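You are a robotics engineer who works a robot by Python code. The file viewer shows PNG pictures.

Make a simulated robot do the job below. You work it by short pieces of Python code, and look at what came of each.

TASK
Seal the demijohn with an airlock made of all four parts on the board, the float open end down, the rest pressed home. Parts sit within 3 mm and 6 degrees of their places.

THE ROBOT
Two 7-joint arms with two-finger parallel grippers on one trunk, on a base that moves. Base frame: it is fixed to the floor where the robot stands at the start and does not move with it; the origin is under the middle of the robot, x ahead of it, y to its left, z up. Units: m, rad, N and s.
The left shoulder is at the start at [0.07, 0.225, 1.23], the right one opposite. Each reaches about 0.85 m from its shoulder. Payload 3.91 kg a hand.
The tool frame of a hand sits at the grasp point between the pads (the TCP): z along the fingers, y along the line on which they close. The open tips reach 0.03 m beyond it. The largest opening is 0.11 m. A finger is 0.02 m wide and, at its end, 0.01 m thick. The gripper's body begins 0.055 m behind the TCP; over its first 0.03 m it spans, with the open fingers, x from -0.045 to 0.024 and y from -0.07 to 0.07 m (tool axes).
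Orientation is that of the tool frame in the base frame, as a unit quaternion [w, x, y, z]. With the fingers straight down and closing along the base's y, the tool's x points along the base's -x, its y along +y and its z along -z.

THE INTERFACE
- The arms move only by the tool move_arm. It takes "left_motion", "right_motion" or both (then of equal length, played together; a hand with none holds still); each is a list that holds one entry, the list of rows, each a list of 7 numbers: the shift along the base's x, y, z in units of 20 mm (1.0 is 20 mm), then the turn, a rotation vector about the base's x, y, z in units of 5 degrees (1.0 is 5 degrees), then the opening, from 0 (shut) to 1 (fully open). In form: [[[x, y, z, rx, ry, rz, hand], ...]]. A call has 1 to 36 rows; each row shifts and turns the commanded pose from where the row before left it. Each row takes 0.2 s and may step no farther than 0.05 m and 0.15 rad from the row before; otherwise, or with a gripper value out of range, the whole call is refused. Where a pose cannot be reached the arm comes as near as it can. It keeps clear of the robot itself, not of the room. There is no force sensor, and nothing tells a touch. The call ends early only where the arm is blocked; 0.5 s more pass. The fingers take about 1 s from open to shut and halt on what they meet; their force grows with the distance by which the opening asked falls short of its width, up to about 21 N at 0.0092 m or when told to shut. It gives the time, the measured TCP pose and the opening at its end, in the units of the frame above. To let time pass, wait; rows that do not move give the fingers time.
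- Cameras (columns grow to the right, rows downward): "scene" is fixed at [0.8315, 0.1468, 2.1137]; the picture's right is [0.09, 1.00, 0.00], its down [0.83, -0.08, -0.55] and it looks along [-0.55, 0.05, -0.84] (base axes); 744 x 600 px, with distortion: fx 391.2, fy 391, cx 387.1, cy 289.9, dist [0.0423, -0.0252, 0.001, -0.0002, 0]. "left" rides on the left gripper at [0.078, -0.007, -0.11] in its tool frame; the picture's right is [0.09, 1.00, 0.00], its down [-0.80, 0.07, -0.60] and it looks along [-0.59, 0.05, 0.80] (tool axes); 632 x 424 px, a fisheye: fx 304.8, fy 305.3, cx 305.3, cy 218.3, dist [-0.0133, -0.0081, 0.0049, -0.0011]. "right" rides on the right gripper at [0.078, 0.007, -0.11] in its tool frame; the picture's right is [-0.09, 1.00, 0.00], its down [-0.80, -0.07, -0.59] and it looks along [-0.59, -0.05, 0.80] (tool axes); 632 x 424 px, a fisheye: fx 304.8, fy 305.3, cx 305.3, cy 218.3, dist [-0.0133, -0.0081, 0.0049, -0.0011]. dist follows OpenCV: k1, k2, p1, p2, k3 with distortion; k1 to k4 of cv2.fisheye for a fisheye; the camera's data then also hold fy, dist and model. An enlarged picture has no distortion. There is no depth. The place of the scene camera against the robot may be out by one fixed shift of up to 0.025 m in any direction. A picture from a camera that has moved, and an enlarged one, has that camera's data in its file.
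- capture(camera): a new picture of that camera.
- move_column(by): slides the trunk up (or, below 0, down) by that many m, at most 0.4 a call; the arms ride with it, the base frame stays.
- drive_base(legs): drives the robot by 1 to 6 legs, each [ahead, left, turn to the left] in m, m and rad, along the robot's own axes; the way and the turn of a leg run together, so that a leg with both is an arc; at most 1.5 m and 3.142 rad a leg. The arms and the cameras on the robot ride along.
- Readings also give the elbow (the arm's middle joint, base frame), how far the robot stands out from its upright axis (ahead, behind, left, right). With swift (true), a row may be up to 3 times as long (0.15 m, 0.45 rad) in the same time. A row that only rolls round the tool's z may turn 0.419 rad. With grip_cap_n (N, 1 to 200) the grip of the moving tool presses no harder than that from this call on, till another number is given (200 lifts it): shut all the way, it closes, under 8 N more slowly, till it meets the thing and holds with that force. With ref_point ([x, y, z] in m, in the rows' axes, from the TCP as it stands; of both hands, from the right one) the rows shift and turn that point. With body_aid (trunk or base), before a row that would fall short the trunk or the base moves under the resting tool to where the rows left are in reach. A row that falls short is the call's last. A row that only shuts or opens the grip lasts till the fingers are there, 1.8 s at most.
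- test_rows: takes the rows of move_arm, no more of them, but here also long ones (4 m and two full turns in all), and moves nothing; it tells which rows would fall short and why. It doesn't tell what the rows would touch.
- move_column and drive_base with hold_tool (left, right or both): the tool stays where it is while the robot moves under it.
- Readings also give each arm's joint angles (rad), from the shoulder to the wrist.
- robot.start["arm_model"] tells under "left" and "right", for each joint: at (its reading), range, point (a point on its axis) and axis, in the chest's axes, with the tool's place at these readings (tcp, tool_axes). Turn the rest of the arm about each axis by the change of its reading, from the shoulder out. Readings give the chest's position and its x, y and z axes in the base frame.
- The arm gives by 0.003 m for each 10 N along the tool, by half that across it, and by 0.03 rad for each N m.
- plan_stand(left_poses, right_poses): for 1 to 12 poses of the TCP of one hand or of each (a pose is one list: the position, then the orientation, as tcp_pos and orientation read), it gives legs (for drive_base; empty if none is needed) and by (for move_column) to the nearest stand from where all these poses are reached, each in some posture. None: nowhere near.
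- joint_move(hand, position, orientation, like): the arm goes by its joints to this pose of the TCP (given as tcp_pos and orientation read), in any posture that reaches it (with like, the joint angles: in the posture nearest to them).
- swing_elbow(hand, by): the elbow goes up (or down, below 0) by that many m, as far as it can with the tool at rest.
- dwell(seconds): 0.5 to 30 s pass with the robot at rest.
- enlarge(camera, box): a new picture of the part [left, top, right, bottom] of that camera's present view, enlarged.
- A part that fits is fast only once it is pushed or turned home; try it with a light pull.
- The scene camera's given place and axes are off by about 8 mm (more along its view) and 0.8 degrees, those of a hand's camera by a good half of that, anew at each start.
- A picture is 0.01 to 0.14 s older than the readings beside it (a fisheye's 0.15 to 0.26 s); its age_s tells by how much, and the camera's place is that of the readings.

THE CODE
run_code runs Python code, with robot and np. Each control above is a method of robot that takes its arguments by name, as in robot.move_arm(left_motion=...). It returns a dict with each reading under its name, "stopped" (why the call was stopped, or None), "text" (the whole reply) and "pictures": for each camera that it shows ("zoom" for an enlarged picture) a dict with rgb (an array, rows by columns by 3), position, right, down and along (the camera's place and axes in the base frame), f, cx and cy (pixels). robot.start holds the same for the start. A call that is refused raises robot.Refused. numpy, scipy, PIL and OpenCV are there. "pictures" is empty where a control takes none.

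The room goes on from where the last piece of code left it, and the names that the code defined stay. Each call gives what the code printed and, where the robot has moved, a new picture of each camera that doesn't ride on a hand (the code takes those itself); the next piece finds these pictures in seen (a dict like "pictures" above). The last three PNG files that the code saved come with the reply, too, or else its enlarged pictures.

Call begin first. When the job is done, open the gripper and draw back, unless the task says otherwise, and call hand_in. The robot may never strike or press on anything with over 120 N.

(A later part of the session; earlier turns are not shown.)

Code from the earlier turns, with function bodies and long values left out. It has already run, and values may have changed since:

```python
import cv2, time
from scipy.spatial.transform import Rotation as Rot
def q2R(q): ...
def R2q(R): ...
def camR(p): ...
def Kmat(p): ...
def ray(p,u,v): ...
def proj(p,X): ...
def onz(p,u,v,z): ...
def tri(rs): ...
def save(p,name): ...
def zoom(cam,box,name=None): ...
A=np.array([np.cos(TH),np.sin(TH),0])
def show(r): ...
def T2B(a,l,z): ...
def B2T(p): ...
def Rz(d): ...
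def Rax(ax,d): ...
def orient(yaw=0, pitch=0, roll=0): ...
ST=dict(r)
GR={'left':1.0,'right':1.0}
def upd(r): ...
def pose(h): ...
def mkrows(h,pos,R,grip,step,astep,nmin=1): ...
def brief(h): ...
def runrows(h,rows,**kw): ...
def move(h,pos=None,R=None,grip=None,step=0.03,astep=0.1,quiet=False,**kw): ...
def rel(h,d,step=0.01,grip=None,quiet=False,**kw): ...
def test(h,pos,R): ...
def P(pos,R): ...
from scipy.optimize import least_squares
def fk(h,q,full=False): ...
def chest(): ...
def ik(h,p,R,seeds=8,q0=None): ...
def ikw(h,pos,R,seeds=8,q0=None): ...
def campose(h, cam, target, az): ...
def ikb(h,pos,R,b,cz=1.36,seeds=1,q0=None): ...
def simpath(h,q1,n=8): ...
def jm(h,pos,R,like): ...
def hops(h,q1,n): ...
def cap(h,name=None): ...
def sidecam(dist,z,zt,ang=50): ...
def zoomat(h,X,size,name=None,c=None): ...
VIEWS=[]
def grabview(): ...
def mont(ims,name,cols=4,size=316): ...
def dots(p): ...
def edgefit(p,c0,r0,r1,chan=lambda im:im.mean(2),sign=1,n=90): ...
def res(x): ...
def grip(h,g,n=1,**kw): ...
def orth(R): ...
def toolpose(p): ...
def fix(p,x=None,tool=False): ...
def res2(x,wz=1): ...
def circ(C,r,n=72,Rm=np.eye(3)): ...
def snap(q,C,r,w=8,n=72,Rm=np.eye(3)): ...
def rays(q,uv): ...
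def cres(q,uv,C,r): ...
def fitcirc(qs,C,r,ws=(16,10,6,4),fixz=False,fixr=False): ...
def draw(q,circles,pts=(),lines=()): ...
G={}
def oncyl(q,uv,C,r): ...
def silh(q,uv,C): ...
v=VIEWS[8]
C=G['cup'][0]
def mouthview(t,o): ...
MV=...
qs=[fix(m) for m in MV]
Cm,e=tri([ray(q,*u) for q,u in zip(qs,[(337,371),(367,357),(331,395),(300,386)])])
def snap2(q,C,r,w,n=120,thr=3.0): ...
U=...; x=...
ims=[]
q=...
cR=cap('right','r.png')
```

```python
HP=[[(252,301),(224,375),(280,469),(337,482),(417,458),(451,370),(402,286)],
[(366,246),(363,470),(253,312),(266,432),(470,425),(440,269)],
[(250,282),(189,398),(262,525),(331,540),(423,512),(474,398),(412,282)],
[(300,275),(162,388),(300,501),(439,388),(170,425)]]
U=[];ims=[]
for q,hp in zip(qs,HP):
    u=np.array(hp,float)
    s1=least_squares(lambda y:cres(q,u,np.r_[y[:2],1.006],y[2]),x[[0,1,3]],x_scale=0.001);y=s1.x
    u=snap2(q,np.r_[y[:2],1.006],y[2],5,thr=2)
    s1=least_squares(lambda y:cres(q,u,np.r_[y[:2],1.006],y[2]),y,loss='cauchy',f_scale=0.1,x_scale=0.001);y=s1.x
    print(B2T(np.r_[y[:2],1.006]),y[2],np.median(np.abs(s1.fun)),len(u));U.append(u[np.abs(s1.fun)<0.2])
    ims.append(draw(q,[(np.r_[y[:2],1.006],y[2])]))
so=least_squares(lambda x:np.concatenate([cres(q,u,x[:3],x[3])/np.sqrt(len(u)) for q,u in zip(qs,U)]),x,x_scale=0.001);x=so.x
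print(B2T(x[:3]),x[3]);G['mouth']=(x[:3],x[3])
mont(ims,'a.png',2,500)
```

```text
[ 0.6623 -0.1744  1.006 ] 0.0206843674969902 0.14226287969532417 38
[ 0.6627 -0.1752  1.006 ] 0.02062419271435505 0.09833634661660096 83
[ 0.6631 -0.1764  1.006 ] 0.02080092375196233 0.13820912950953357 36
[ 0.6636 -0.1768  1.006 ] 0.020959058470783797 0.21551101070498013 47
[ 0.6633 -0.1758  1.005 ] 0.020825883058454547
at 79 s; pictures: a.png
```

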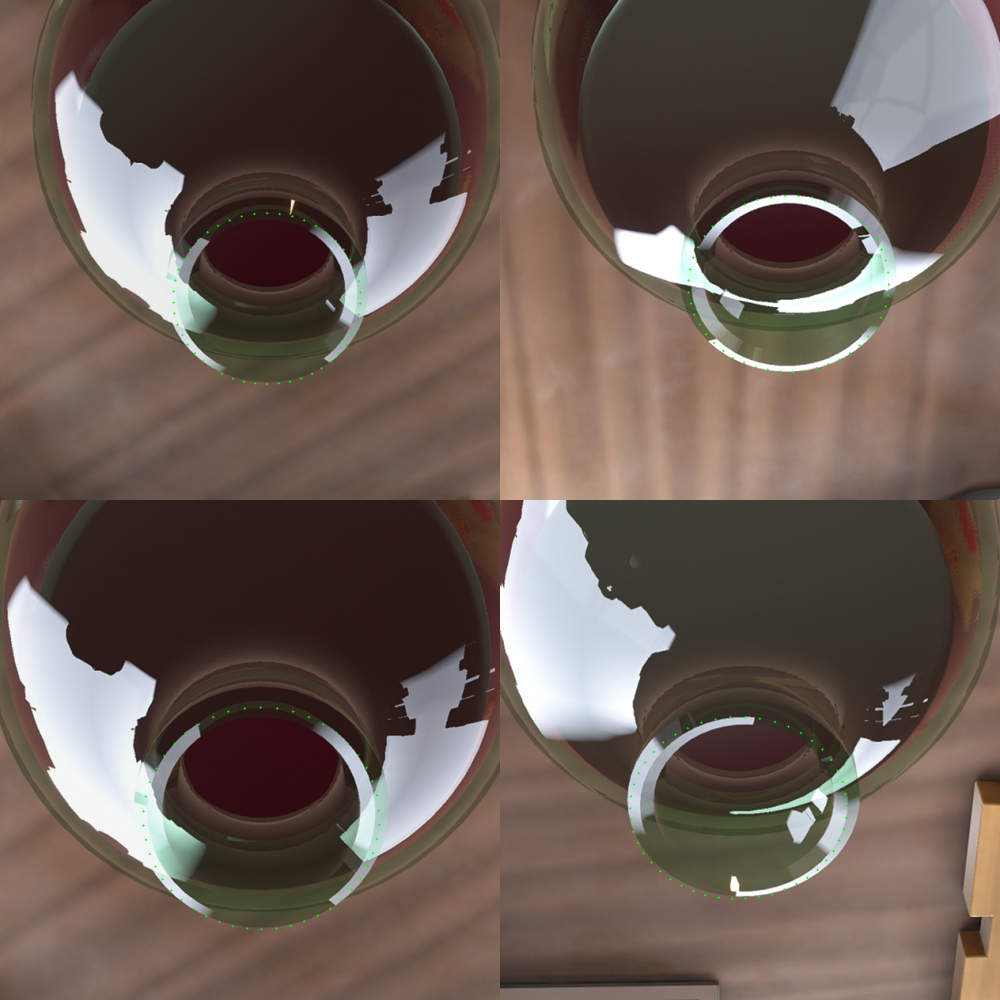

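```python
def best(h):
    c=cap(h);return toolpose(c)
def settle(h,pos,R,n=3,tp=0.0006,ta=0.25):
    for i in range(n):
        p,Rm=best(h);dp=np.array(pos)-p;rv=np.degrees(Rot.from_matrix(R@Rm.T).as_rotvec())
        print(' err mm',np.round(B2T(dp)*1000,1),'deg',np.round(B2T(rv),2))
        if (np.linalg.norm(dp)<tp and np.linalg.norm(rv[:2])<ta) or i==n-1: break
        runrows(h,[list(map(float,list(dp/0.02)+list(rv/5)+[GR[h]]))])
RW=orient(-40)
move('left',T2B(0.65,-0.10,1.13),RW)
move('left',T2B(0.68,0.08,1.10),RW,grip=0.62)
Pb=G['bung'][0].copy()
move('left',Pb+[0,0,0.065],RW)
settle('left',Pb+[0,0,0.065],RW)
c=cap('left','l.png');z=zoomat('left',Pb,200,None,fix(c));q=fix(z)
save(draw(q,[G['bung'][:2]],[Pb]),'a.png')
```

```text
left T[ 0.6499 -0.0997  1.1313] z-axis[-0.0055 -0.0014 -1.    ] y[ 0.6471  0.7624 -0.0046] w=0.1101 j=[ 1.99  0.43 -2.    1.71 -1.27  0.34  2.47] elb[0.59 0.18 1.47] t=80.4
left T[0.6809 0.0785 1.0999] z-axis[-0.001  -0.0017 -1.    ] y[ 0.6408  0.7677 -0.002 ] w=0.0681 j=[ 2.09  0.94 -2.22  1.91 -1.26  0.2   2.14] elb[0.54 0.32 1.44] t=82.9
left T[0.6914 0.1002 0.8831] z-axis[-0.001  -0.0017 -1.    ] y[ 0.6408  0.7677 -0.002 ] w=0.0681 j=[ 1.43  0.86 -2.11  1.54 -0.92 -0.07  1.91] elb[0.57 0.29 1.32] t=84.9
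 err mm [ 1.5 -0.9  0.3] deg [ 0.14 -0.07 -0.09]
 err mm [-0.5  0.5  0.1] deg [-0.23  0.14 -0.11]
 err mm [ 0.1 -1.  -0. ] deg [ 0.05 -0.05  0.25]
at 86 s; pictures: scene, l.png, a.png
```

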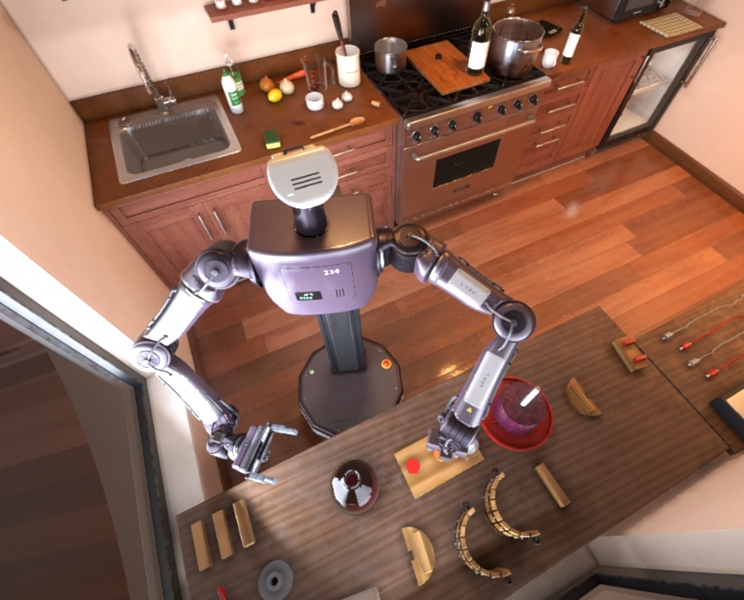

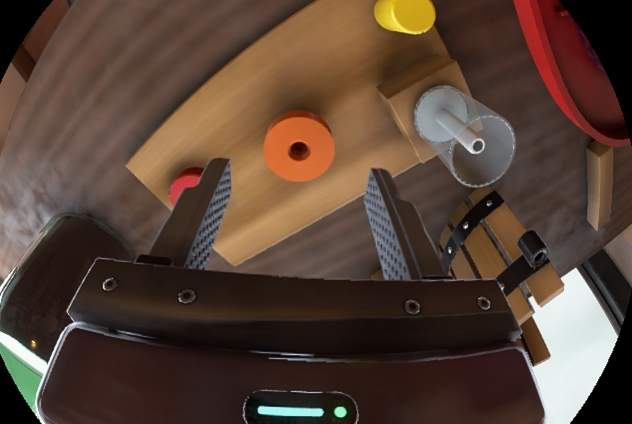

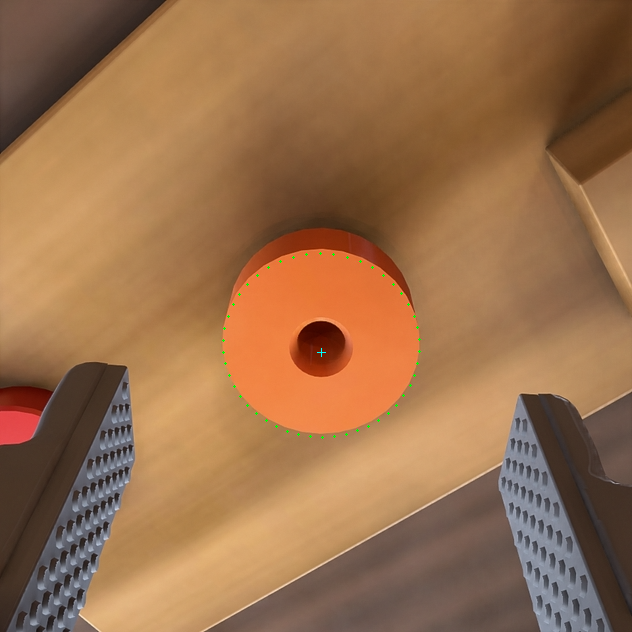

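```python
def intool(Ct,r,size=130,ws=(14,8,5,3),name=None,fixz=False,fixr=True,h='left'):
    c=cap(h);u,v=proj(fix(c,tool=True),Ct)[0]
    p=zoom(h,[u-size/2,v-size/2,u+size/2,v+size/2]);p['tcp'],p['Rt']=pose(h);p['hand']=h
    q=fix(p,tool=True);g=fitcirc([q],np.array(Ct,float),r,ws=ws,fixr=fixr,fixz=fixz)
    print('in tool mm',np.round(g[0]*1000,2),round(g[1]*1000,2),round(g[2],3))
    if name: save(draw(q,[g[:2]],[g[0]]),name)
    return g[0],q
move('left',Pb+[0,0,0.0185],RW,step=0.01)
p,R=best('left');print(R.T@(Pb-p))
Ct,q=intool(R.T@(Pb-p),0.0215,name='a.png')
```

```text
left T[0.6927 0.0988 0.8491] z-axis[ 0.0237  0.0209 -0.9995] y[0.6389 0.7686 0.0312] w=0.0679 j=[ 1.34  0.78 -2.11  1.42 -0.86 -0.1   1.89] elb[0.57 0.28 1.3 ] t=87.4
[0.0008 0.0005 0.0296]
in tool mm [-16.78  14.83  28.92] 21.5 0.183
at 87 s; pictures: scene, a.png
```

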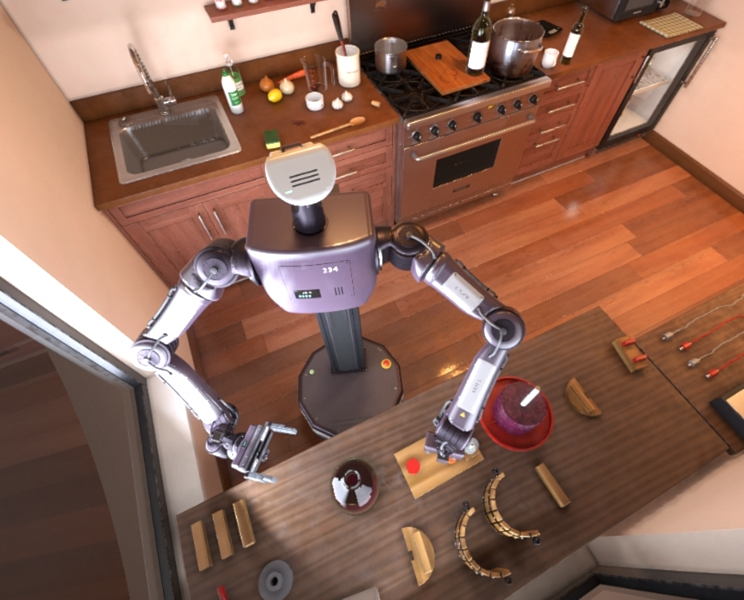

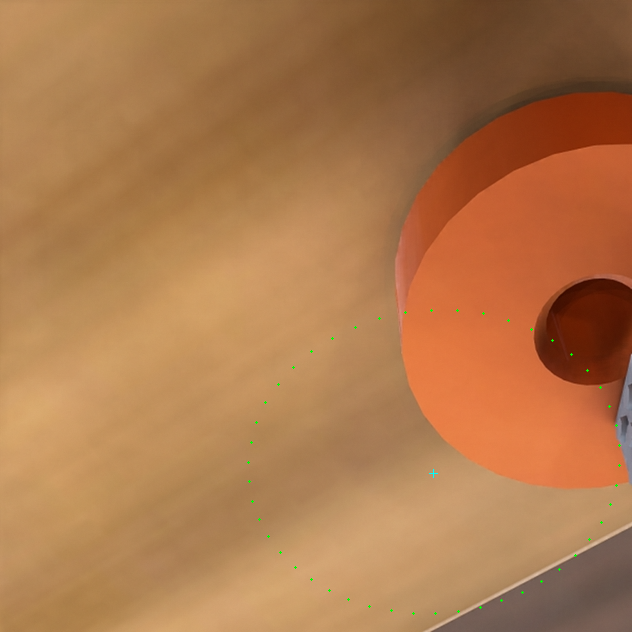

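```python
c1=cap('left');print(ST['robot x, y, heading'],ST['chest position'],ST['chest axes'],c1['age_s'])
im1=draw(fix(c1),[G['bung'][:2],G['cap'][:2],G['cup'][:2],G['flo'][:2]])
rel('left',[0,0,0.05],step=0.015)
upd(robot.dwell(seconds=0.5))
c2=cap('left');print(ST['robot x, y, heading'],ST['chest position'],ST['chest axes'])
im2=draw(fix(c2),[G['bung'][:2],G['cap'][:2],G['cup'][:2],G['flo'][:2]])
save(cv2.resize(im1,None,fx=1.6,fy=1.6),'a.png');save(cv2.resize(im2,None,fx=1.6,fy=1.6),'b.png')
```

```text
[0.1557, 0.034, 0.01] [0.1559, 0.0335, 1.3637] [[1.0, 0.0083, 0.0], [-0.0083, 1.0, 0.002], [0.0, -0.002, 1.0]] 0.223
left T[0.6938 0.0989 0.8882] z-axis[ 0.0042 -0.0048 -1.    ] y[ 0.6423  0.7664 -0.001 ] w=0.0683 j=[ 1.42  0.87 -2.07  1.54 -0.94 -0.09  1.9 ] elb[0.57 0.3  1.32] t=88.5
[0.1558, 0.034, 0.01] [0.1621, 0.0351, 1.3627] [[1.0, 0.0081, -0.0037], [-0.0081, 1.0, 0.0], [0.0037, 0.0001, 1.0]]
at 89 s; pictures: scene, a.png, b.png
```

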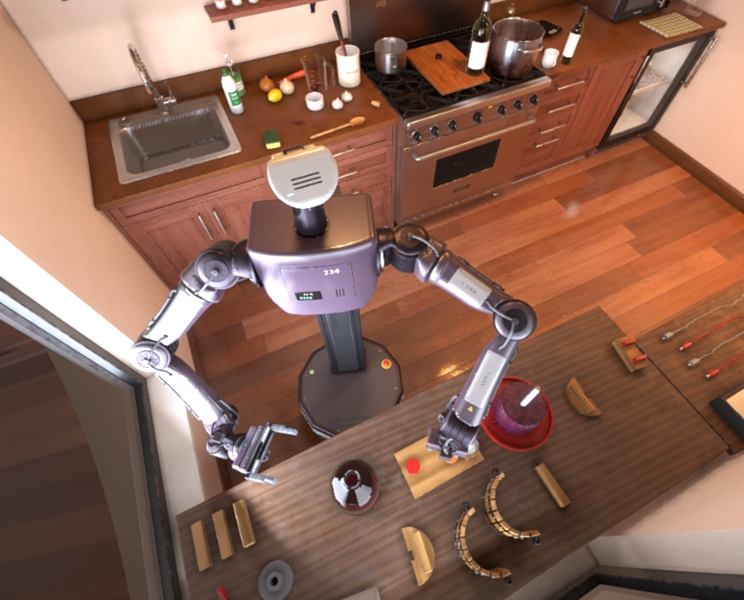

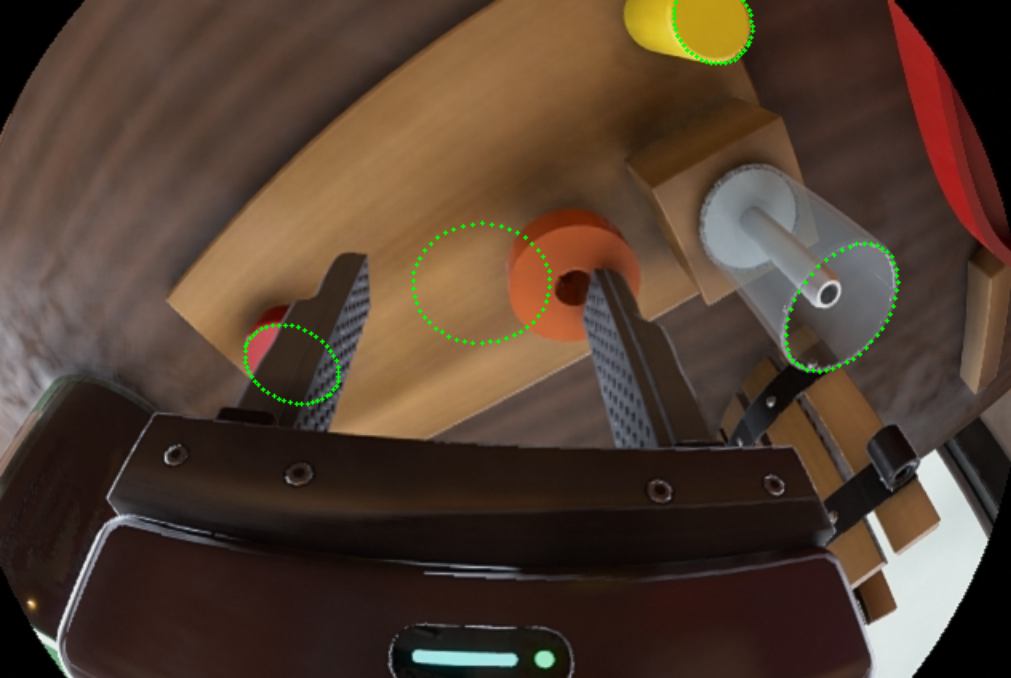

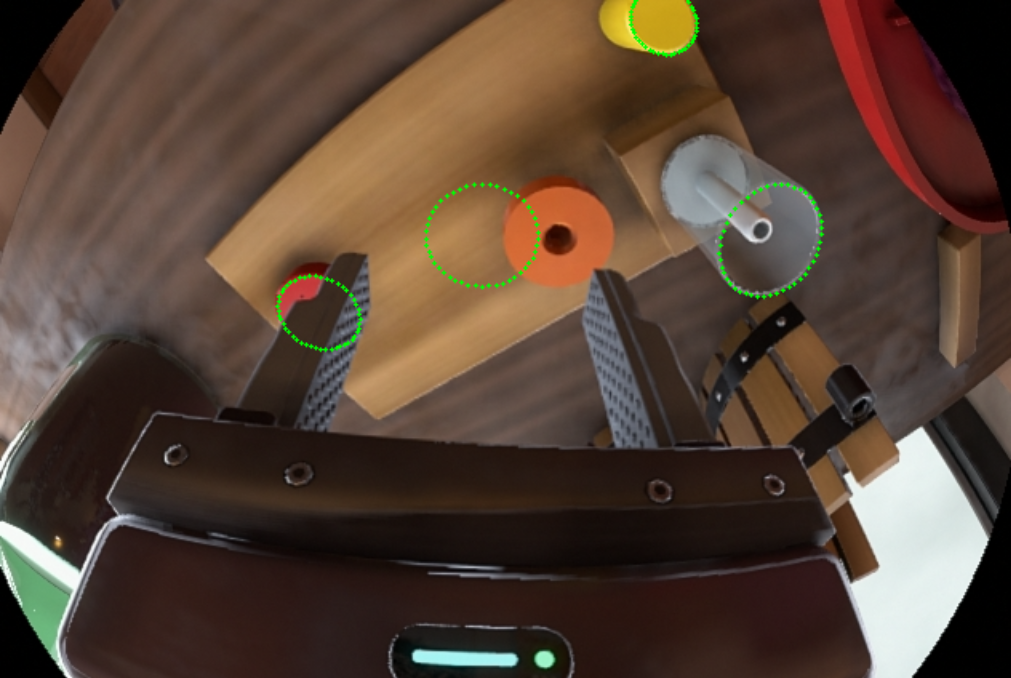

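```python
def locate(C,r,size=130,ws=(20,12,6,4),name=None,fixz=True,fixr=False):
    upd(robot.dwell(seconds=0.5))
    c=cap('left');q=fix(zoomat('left',C,size,None,fix(c)))
    g=fitcirc([q],np.array(C),r,ws=ws,fixz=fixz,fixr=fixr);print('found',B2T(g[0]),round(g[1]*1000,2),round(g[2],3))
    if name: save(draw(q,[g[:2]],[g[0]]),name)
    return g[0],q
Pb=onz(fix(c2),558/1.6,236/1.6,0.819);print(B2T(Pb))
Pb,q=locate(Pb,0.0215)
print('block corner',B2T(onz(fix(c2),621/1.6,156/1.6,0.819)),B2T(onz(fix(c2),677/1.6,256/1.6,0.819)))
RG=orient(-75)
rel('left',[0,0,0.03],step=0.02)
move('left',Pb+[0,0,0.09],RG)
move('left',Pb+[0,0,0.045],RG,step=0.015)
Pb,q=locate(Pb,0.0215,size=220,name='a.png')
```

```text
[0.7094 0.1241 0.819 ]
found [0.7113 0.1238 0.819 ] 21.54 0.029
block corner [0.6946 0.1607 0.819 ] [0.744  0.1614 0.819 ]
left T[0.6933 0.0997 0.9183] z-axis[ 0.0069 -0.004  -1.    ] y[0.6408 0.7677 0.0013] w=0.0683 j=[ 1.51  0.91 -2.09  1.62 -1.   -0.07  1.93] elb[0.57 0.31 1.34] t=90.3
left T[0.7121 0.1222 0.9078] z-axis[-0.0043 -0.0012 -1.    ] y[ 0.9665  0.2565 -0.0045] w=0.0683 j=[ 1.51  0.91 -2.14  1.53 -0.96 -0.01  1.24] elb[0.57 0.31 1.34] t=92.1
left T[0.7109 0.1254 0.8647] z-axis[ 0.0031  0.0055 -1.    ] y[0.9659 0.259  0.0044] w=0.0683 j=[ 1.4   0.85 -2.14  1.43 -0.87 -0.03  1.22] elb[0.57 0.3  1.31] t=93.3
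found [0.7117 0.1237 0.819 ] 21.53 0.01
at 94 s; pictures: scene, a.png
```

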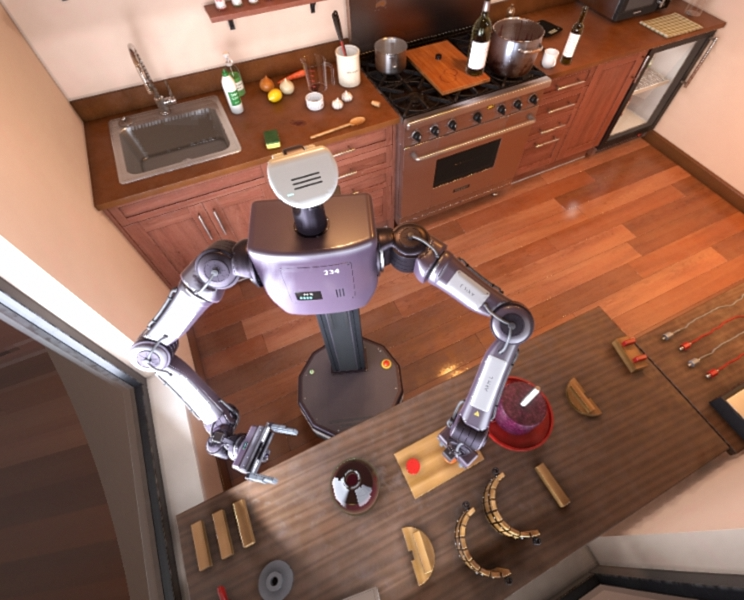

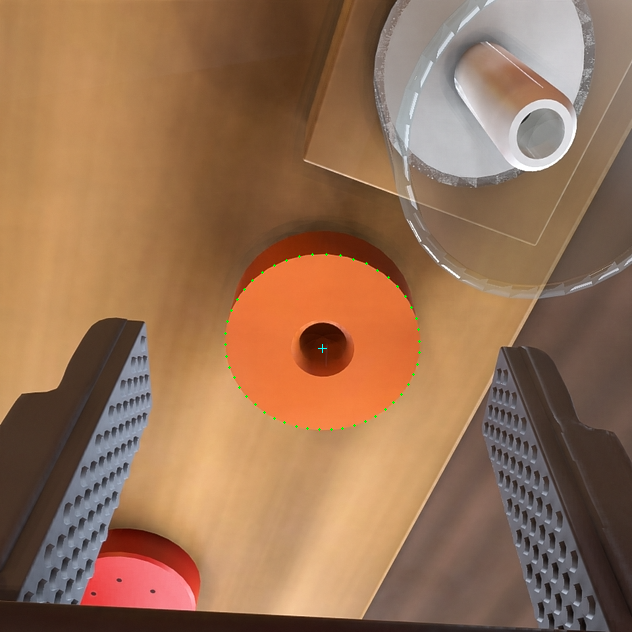

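```python
move('left',Pb+[0,0,0.032],RG,step=0.007)
p,R=best('left');Ct,q=intool(R.T@(Pb-p),0.0215)
if np.linalg.norm(Ct[:2])<0.004:
    p,R=best('left')
    rel('left',R@(Ct-np.array([0,0,0.0175])),step=0.005)
    Ct,q=intool([0,0,0.0175],0.0215,size=160,name='a.png')
```

```text
left T[0.7113 0.1242 0.8512] z-axis[ 0.0003  0.0056 -1.    ] y[0.9659 0.2591 0.0017] w=0.0683 j=[ 1.37  0.82 -2.14  1.39 -0.84 -0.02  1.22] elb[0.57 0.29 1.31] t=94.6
in tool mm [ 0.28  0.81 31.34] 21.5 0.025
left T[0.7136 0.1233 0.8373] z-axis[ 0.0003  0.0056 -1.    ] y[0.9659 0.2591 0.0017] w=0.0683 j=[ 1.33  0.79 -2.14  1.34 -0.82 -0.01  1.2 ] elb[0.57 0.28 1.3 ] t=95.7
in tool mm [ 0.23 -0.75 18.17] 21.5 0.032
at 96 s; pictures: scene, a.png
```

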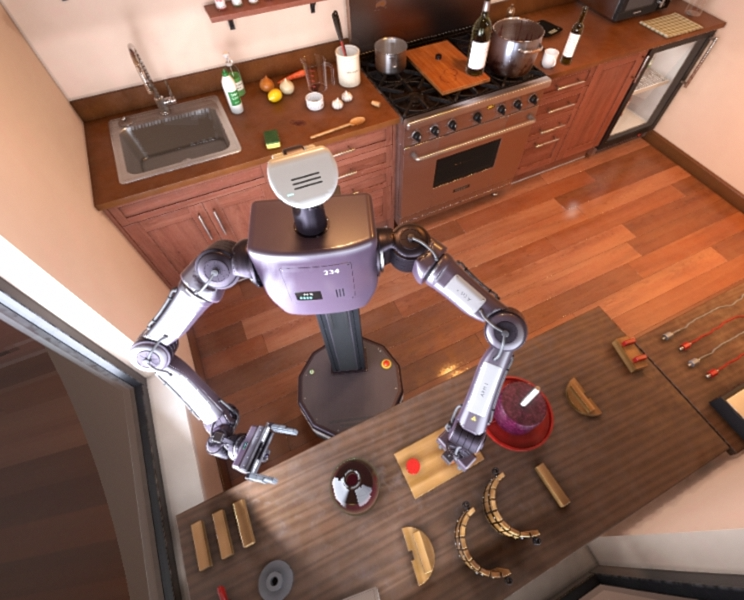

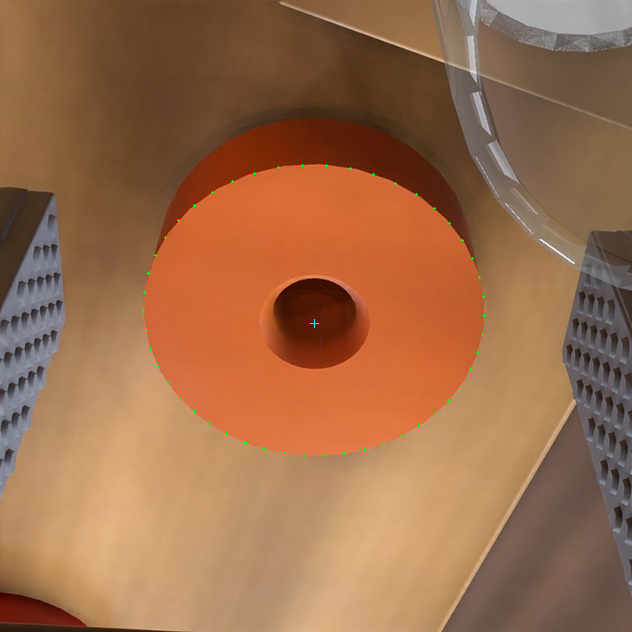

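```python
grip('left',0.44);grip('left',0.0);upd(robot.dwell(seconds=0.5));print(brief('left'))
rel('left',[0,0,0.03],step=0.01)
rel('left',[0,0,0.09],step=0.02)
upd(robot.dwell(seconds=0.5))
Ct,q=intool([0,0,0.018],0.0215,size=160,name='a.png')
```

```text
left T[0.7138 0.1248 0.8378] z-axis[ 0.0044  0.004  -1.    ] y[0.9659 0.259  0.0053] w=0.0406 j=[ 1.33  0.8  -2.14  1.34 -0.82 -0.02  1.2 ] elb[0.57 0.28 1.3 ] t=97.8
left T[0.7127 0.1244 0.8678] z-axis[ 0.0044  0.004  -1.    ] y[0.9659 0.259  0.0053] w=0.0406 j=[ 1.44  0.85 -2.17  1.45 -0.87 -0.01  1.24] elb[0.57 0.29 1.32] t=98.9
left T[0.7126 0.1234 0.9577] z-axis[ 0.0044  0.004  -1.    ] y[0.9659 0.259  0.0053] w=0.0406 j=[ 1.64  0.97 -2.12  1.64 -1.07 -0.    1.28] elb[0.56 0.32 1.36] t=100.3
in tool mm [ 0.55  0.01 18.33] 21.5 0.065
at 101 s; pictures: scene, a.png
```

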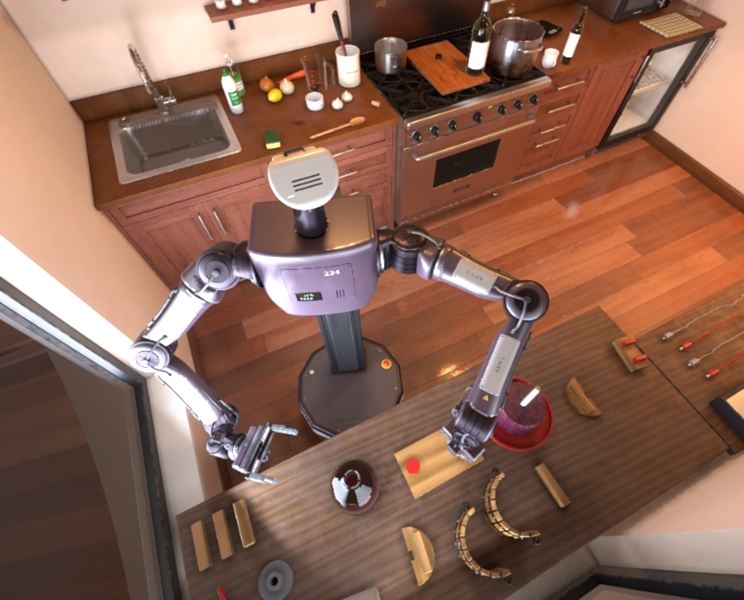

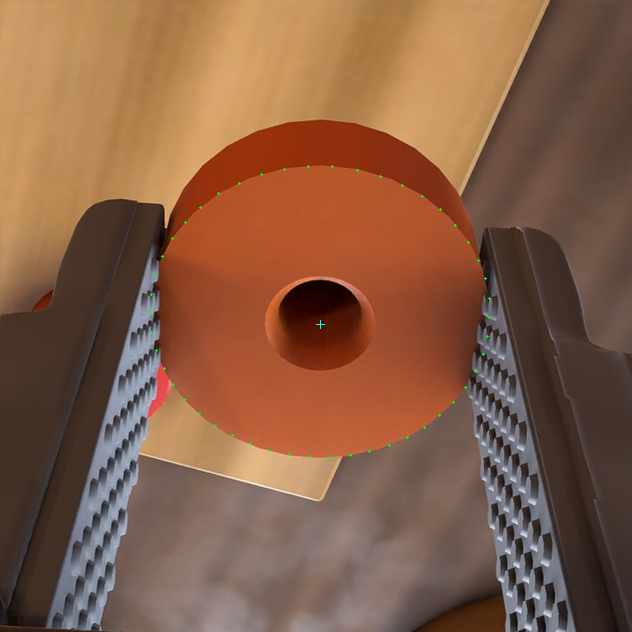

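```python
HB=Ct.copy();M=G['mouth'][0].copy()
move('left',T2B(0.70,0.08,1.13),orient(-55))
move('left',M+[0,0,0.125],RW)
tgt=M+[0,0,0.033+0.02]-RW@HB
move('left',tgt,RW,step=0.015)
settle('left',tgt,RW,n=2)
upd(robot.dwell(seconds=0.5))
def side(X,size=106,name='b.png'):
    return zoomat('right',X,size,name)
def both(X,size=106,circles=(),lsize=170):
    upd(robot.dwell(seconds=0.5))
    c=cap('left');ql=fix(zoomat('left',X,lsize,None,fix(c)));qr=side(X,size,None)
    mont([draw(ql,circles),qr['rgb']],'a.png',2,632);return ql,qr
ql,qr=both(M+[0,0,0.02],circles=[G['mouth']])
```

```text
left T[0.7017 0.0807 1.1304] z-axis[-0.0019  0.004  -1.    ] y[0.8198 0.5726 0.0007] w=0.0406 j=[ 2.07  0.93 -2.12  1.82 -1.37  0.25  1.8 ] elb[0.54 0.32 1.45] t=102.5
left T[ 0.6616 -0.1774  1.1287] z-axis[ 0.0042 -0.0048 -1.    ] y[ 0.6456  0.7637 -0.001 ] w=0.0406 j=[ 1.95  0.18 -2.01  1.44 -1.24  0.41  2.47] elb[0.58 0.1  1.46] t=105.5
left T[ 0.6651 -0.1761  1.0785] z-axis[ 0.0014 -0.0055 -1.    ] y[ 0.6393  0.7689 -0.0033] w=0.0406 j=[ 1.87  0.16 -2.06  1.42 -1.17  0.35  2.48] elb[0.59 0.09 1.44] t=106.7
 err mm [-0.6 -0.4 -1.7] deg [ 0.34  0.1  -0.27]
 err mm [0.9 0.3 1.4] deg [-0.01 -0.3  -0.26]
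at 108 s; pictures: scene, a.png
```

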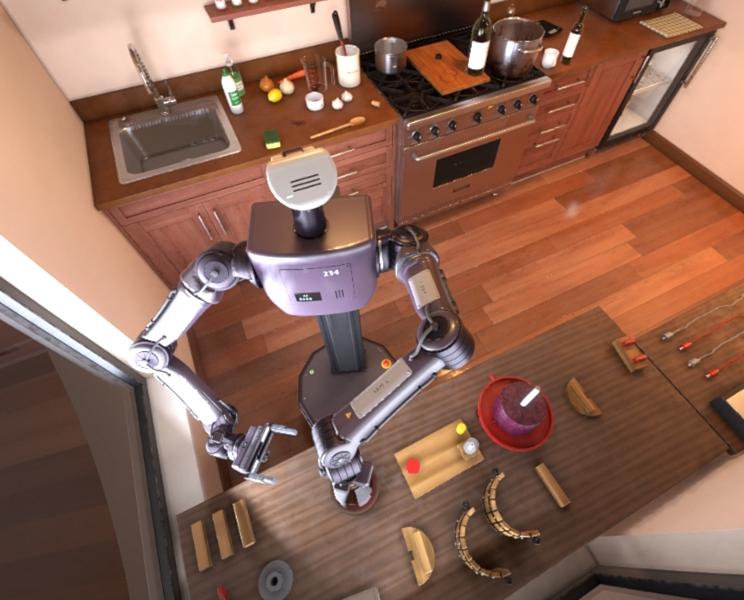

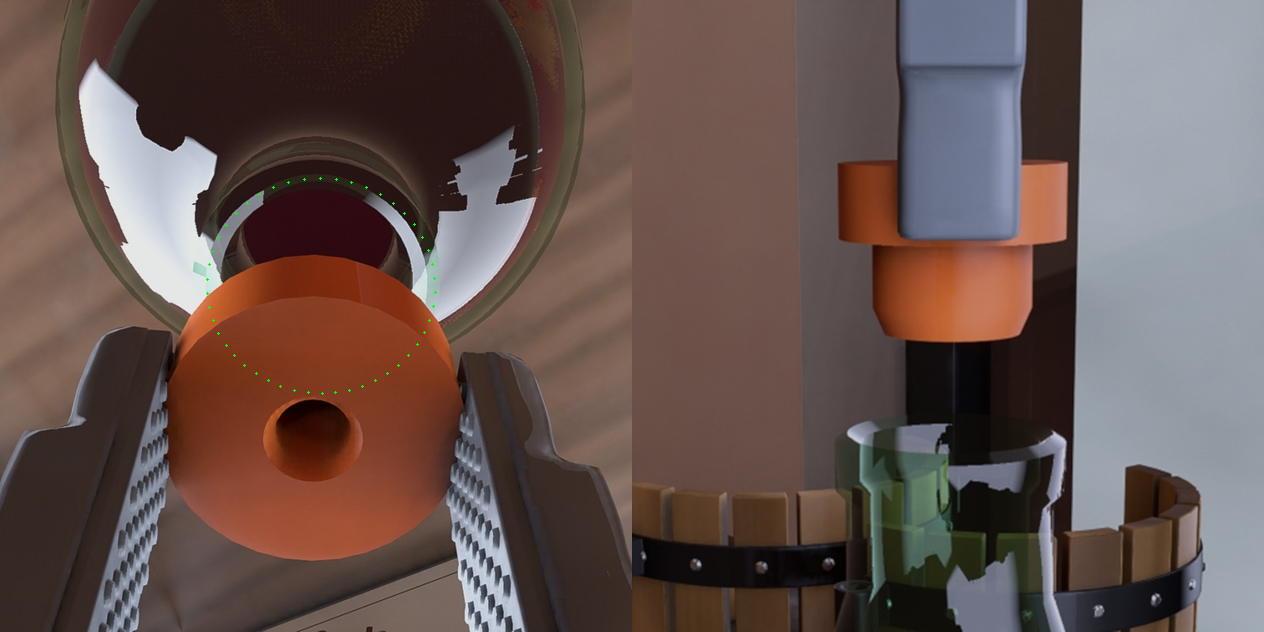

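```python
z0=pose('left')[0][2]
rel('left',[0,0,-0.026],step=0.004)
ql,qr=both(M+[0,0,0.02],circles=[G['mouth']])
```

```text
left T[ 0.6629 -0.1768  1.0493] z-axis[-0.0052  0.003  -1.    ] y[ 0.6456  0.7637 -0.001 ] w=0.0406 j=[ 1.81  0.14 -2.08  1.38 -1.14  0.32  2.46] elb[0.59 0.09 1.42] t=110.0
at 111 s; pictures: scene, a.png
```

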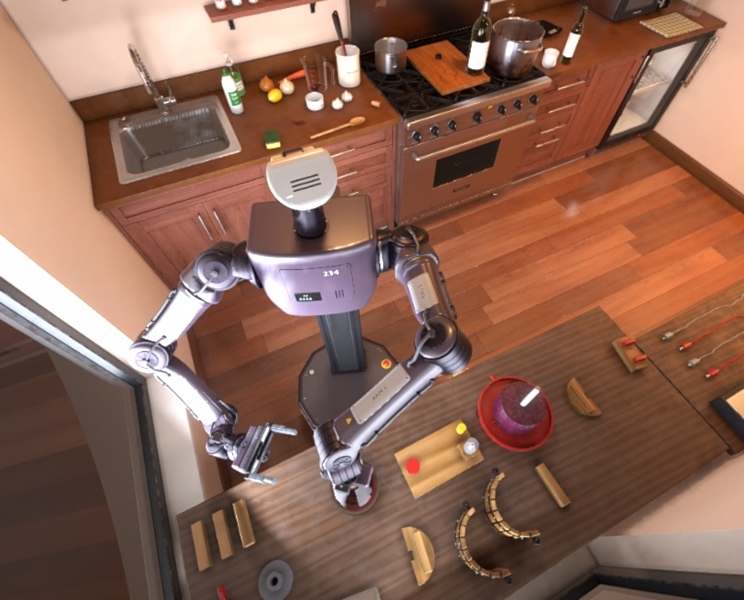

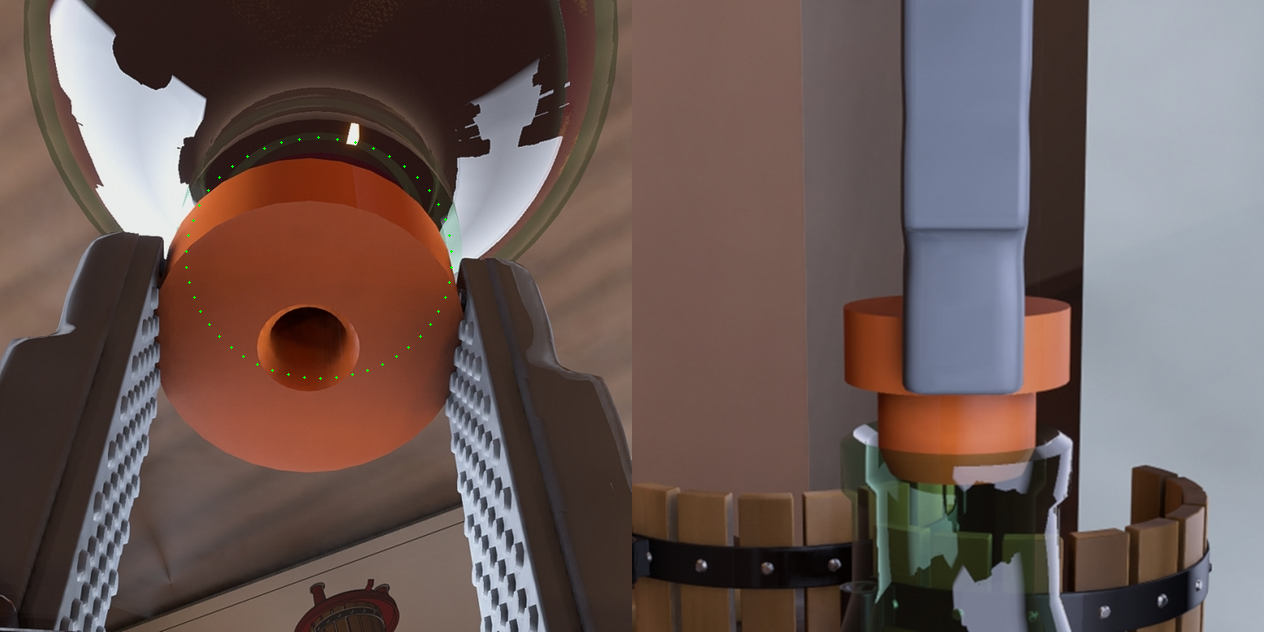

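```python
rel('left',RW[:,1]*0.0008+[0,0,-0.008],step=0.002)
rel('left',[0,0,-0.007],step=0.002)
print('commanded z',z0-0.041)
ql,qr=both(M+[0,0,0.02],circles=[G['mouth']])
Ct,q=intool(HB,0.0215,size=160)
```

```text
left T[ 0.6636 -0.1747  1.0411] z-axis[-0.0069  0.0041 -1.    ] y[ 0.6456  0.7637 -0.0014] w=0.0406 j=[ 1.79  0.14 -2.09  1.36 -1.13  0.31  2.46] elb[0.59 0.09 1.42] t=111.8
left T[ 0.6632 -0.176   1.0362] z-axis[-0.0042  0.0048 -1.    ] y[0.6471 0.7624 0.0009] w=0.0406 j=[ 1.79  0.12 -2.12  1.36 -1.11  0.32  2.47] elb[0.58 0.08 1.41] t=112.8
commanded z 1.0361
in tool mm [ 0.54 -0.08 18.24] 21.5 0.051
at 113 s; pictures: scene, a.png
```

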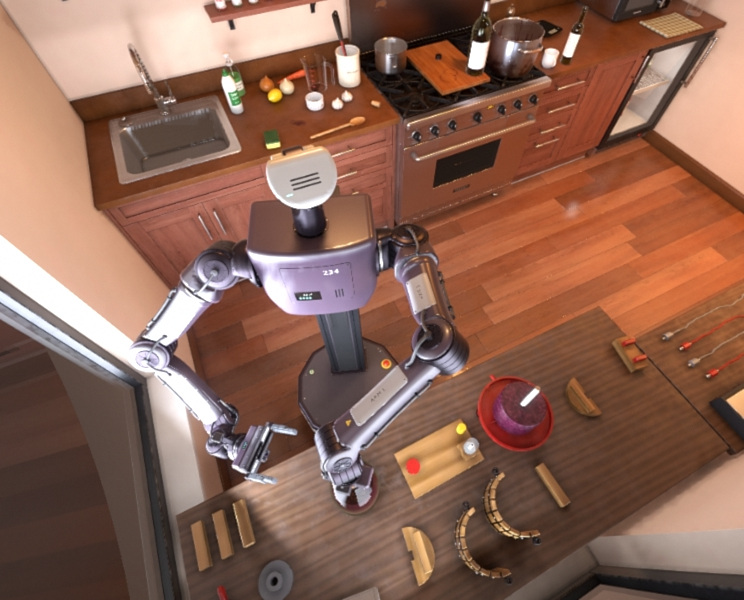

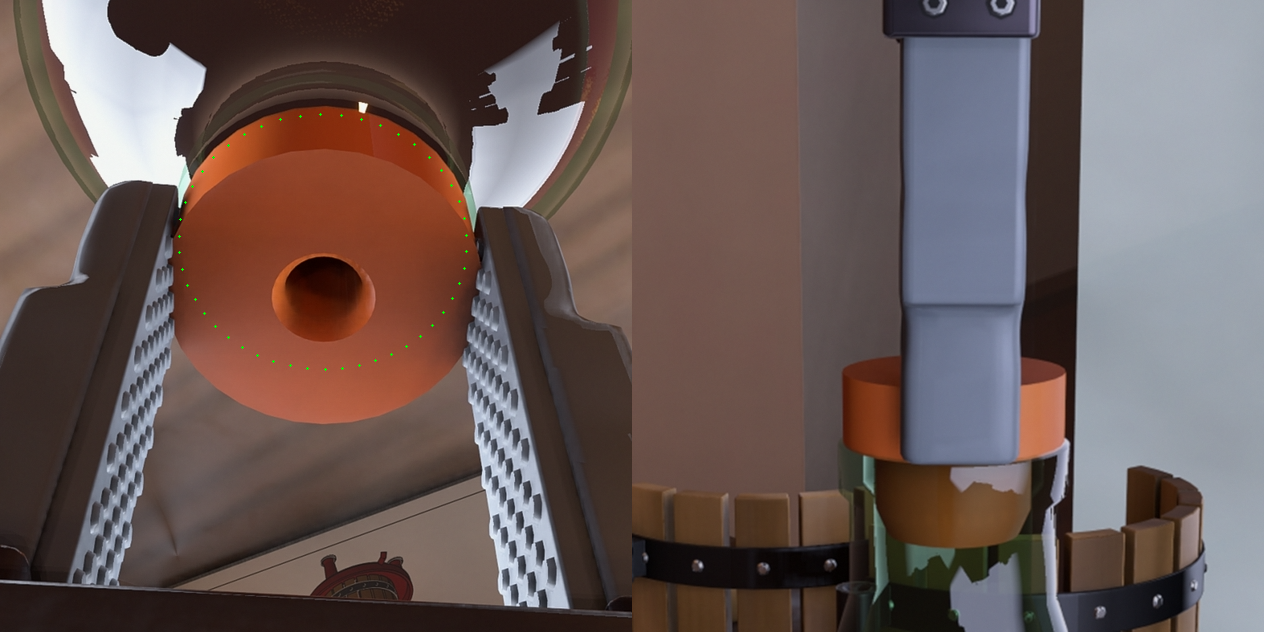

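```python
def topz():
    Ct,q=intool(HB,0.0215,size=160);p,R=best('left');print('top',B2T(p+R@Ct));return Ct
rel('left',[0,0,-0.003],step=0.0015);topz()
rel('left',[0,0,-0.003],step=0.0015);topz()
ql,qr=both(M+[0,0,0.02],circles=[G['mouth']])
```

```text
left T[ 0.6633 -0.176   1.0362] z-axis[-0.0042  0.0048 -1.    ] y[0.6471 0.7624 0.0009] w=0.0406 j=[ 1.79  0.12 -2.12  1.35 -1.11  0.32  2.46] elb[0.59 0.08 1.42] t=113.9
in tool mm [ 0.58 -0.06 18.2 ] 21.5 0.047
top [ 0.6633 -0.1755  1.018 ]
left T[ 0.6633 -0.176   1.0361] z-axis[-0.0034  0.002  -1.    ] y[ 0.6471  0.7624 -0.0007] w=0.0406 j=[ 1.78  0.12 -2.12  1.35 -1.11  0.32  2.46] elb[0.59 0.08 1.41] t=114.5
in tool mm [ 0.66 -0.04 18.07] 21.5 0.06
top [ 0.6624 -0.1754  1.0181]
at 115 s; pictures: scene, a.png
```

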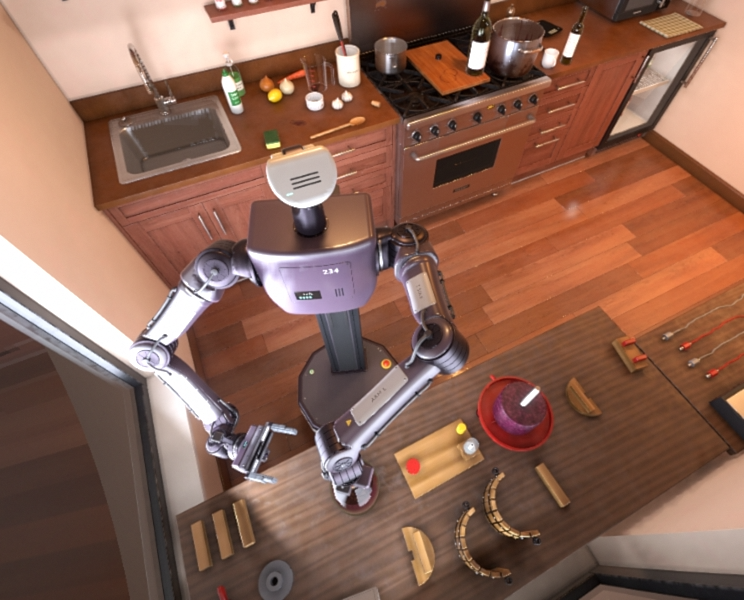

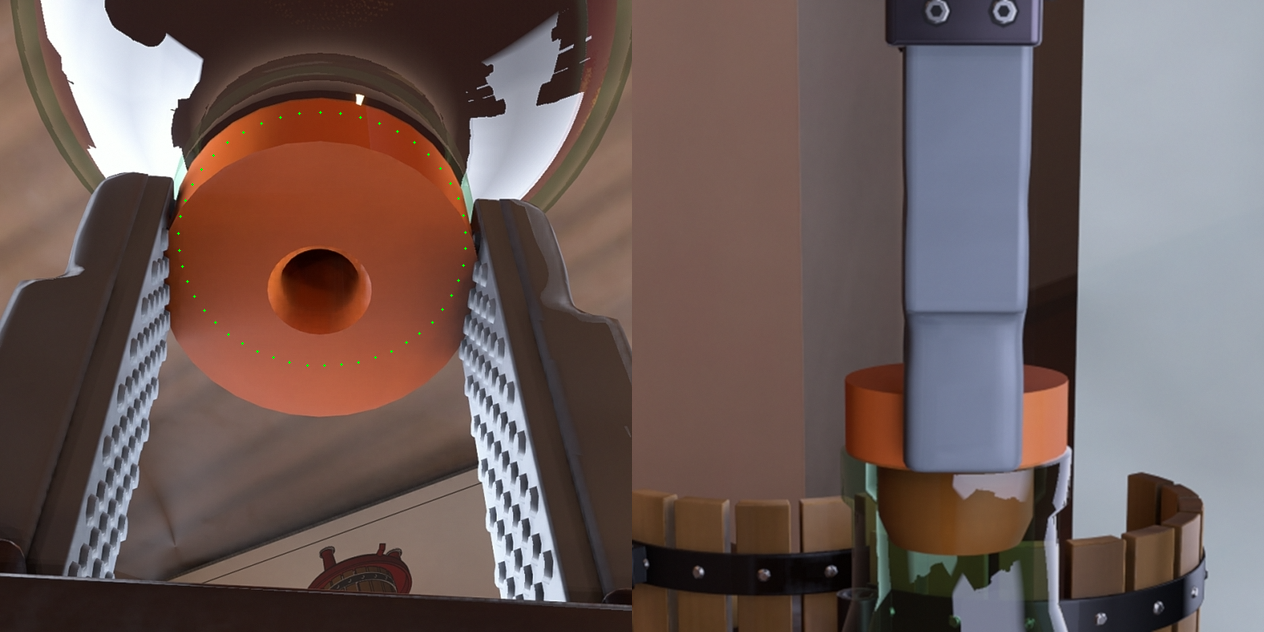

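```python
SBOX=[265,130,371,236]
def sshot(box=None):
    p=zoom('right',box or SBOX);p['tcp'],p['Rt']=pose('right');p['hand']='right';return p
def orange_rows(p):
    im=np.asarray(p['rgb']).astype(int)
    m=(im[...,0]>130)&(im[...,0]-im[...,2]>85)&(im[...,0]>1.55*im[...,1])
    n,lab,st,ce=cv2.connectedComponentsWithStats(m.astype(np.uint8));idx=[i for i in range(1,n) if st[i,4]>1500]
    return [st[i,:4].tolist() for i in idx]
ims=[];p=sshot();print('pressed',orange_rows(p))
for d in (0.006,0.0015,0.0015):
    rel('left',[0,0,d],step=0.0015);upd(robot.dwell(seconds=0.5));p=sshot();print(orange_rows(p));ims.append(p)
mont(ims,'a.png',3,500)
```

```text
pressed [[359, 395, 45, 84], [201, 403, 41, 76]]
left T[ 0.6633 -0.176   1.0361] z-axis[-0.0086  0.0051 -0.9999] y[ 0.6471  0.7624 -0.0017] w=0.0406 j=[ 1.79  0.13 -2.11  1.36 -1.11  0.32  2.46] elb[0.59 0.08 1.41] t=116.0
[[354, 397, 43, 80], [199, 402, 37, 75]]
left T[ 0.6633 -0.176   1.0361] z-axis[-0.0052  0.003  -1.    ] y[ 0.6471  0.7624 -0.001 ] w=0.0406 j=[ 1.79  0.13 -2.11  1.36 -1.11  0.32  2.46] elb[0.59 0.09 1.41] t=116.9
[[353, 395, 44, 81], [197, 401, 39, 75]]
left T[ 0.6633 -0.176   1.0361] z-axis[-0.0042  0.0048 -1.    ] y[0.6471 0.7624 0.0009] w=0.0406 j=[ 1.79  0.13 -2.11  1.36 -1.11  0.32  2.46] elb[0.59 0.09 1.41] t=117.8
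[[353, 396, 44, 81], [196, 401, 39, 76]]
at 118 s; pictures: scene, a.png
```

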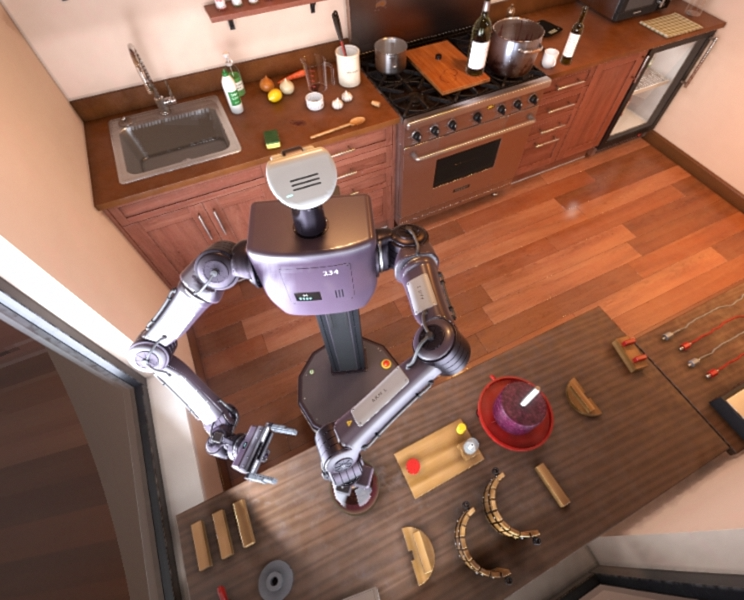

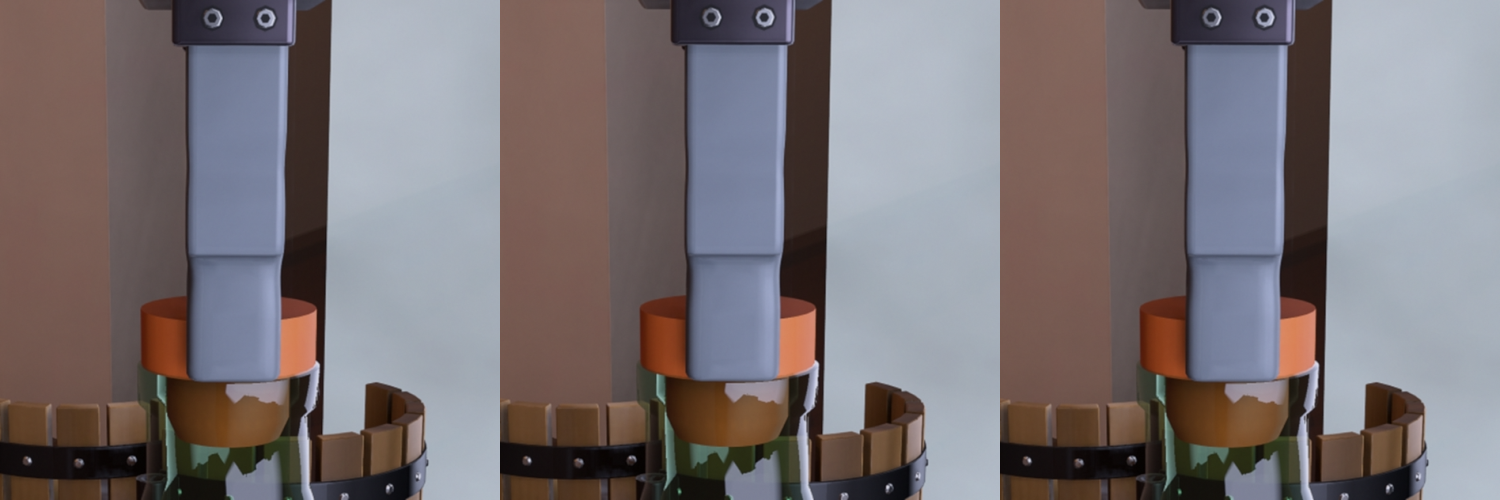

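```python
rel('left',[0,0,-0.003],step=0.0015)
grip('left',0.6);upd(robot.dwell(seconds=0.5))
rel('left',[0,0,0.035],step=0.012)
BT=T2B(0.6630,-0.1756,1.018)
C1,q1_=locate(BT,0.0215,size=150,ws=(12,8,4))
move('left',BT+[0,0,0.075],orient(-100))
C2,q2_=locate(BT,0.0215,size=150,ws=(12,8,4))
move('left',BT+[0,0,0.075]-A*0.04,orient(-25))
C3,q3_=locate(BT,0.0215,size=150,ws=(12,8,4))
g=fitcirc([q1_,q2_,q3_],BT,0.0215,ws=(10,8,6));print(B2T(g[0]),g[1:])
mont([draw(q,[g[:2]],[g[0]]) for q in(q1_,q2_,q3_)]+[sshot()['rgb']],'a.png',2,500)
```

```text
left T[ 0.6633 -0.176   1.0361] z-axis[-0.0062  0.0013 -1.    ] y[ 0.6486  0.7611 -0.003 ] w=0.0406 j=[ 1.78  0.13 -2.11  1.36 -1.11  0.32  2.46] elb[0.59 0.08 1.41] t=119.0
left T[ 0.6649 -0.1764  1.069 ] z-axis[-0.0086  0.005  -0.9999] y[ 0.6393  0.769  -0.0017] w=0.0663 j=[ 1.84  0.15 -2.07  1.39 -1.17  0.35  2.47] elb[0.58 0.09 1.43] t=121.4
found [ 0.6629 -0.1753  1.018 ] 21.51 0.03
left T[ 0.6616 -0.1743  1.0924] z-axis[ 0.0039 -0.007  -1.    ] y[ 0.9836 -0.1805  0.0051] w=0.0663 j=[ 2.01  0.11 -2.23  1.48 -1.    0.48  1.54] elb[0.57 0.08 1.48] t=124.6
found [ 0.6628 -0.1752  1.018 ] 21.47 0.035
left T[ 0.6246 -0.1766  1.0944] z-axis[-0.0011  0.0026 -1.    ] y[0.4224 0.9064 0.0019] w=0.0663 j=[ 1.87  0.19 -1.97  1.54 -1.24  0.3   2.83] elb[0.58 0.1  1.44] t=128.2
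found [ 0.6637 -0.1761  1.018 ] 21.54 0.033
[ 0.6629 -0.1753  1.0185] (np.float64(0.021445273212295085), np.float64(0.15308393361193606))
at 129 s; pictures: scene, a.png
```

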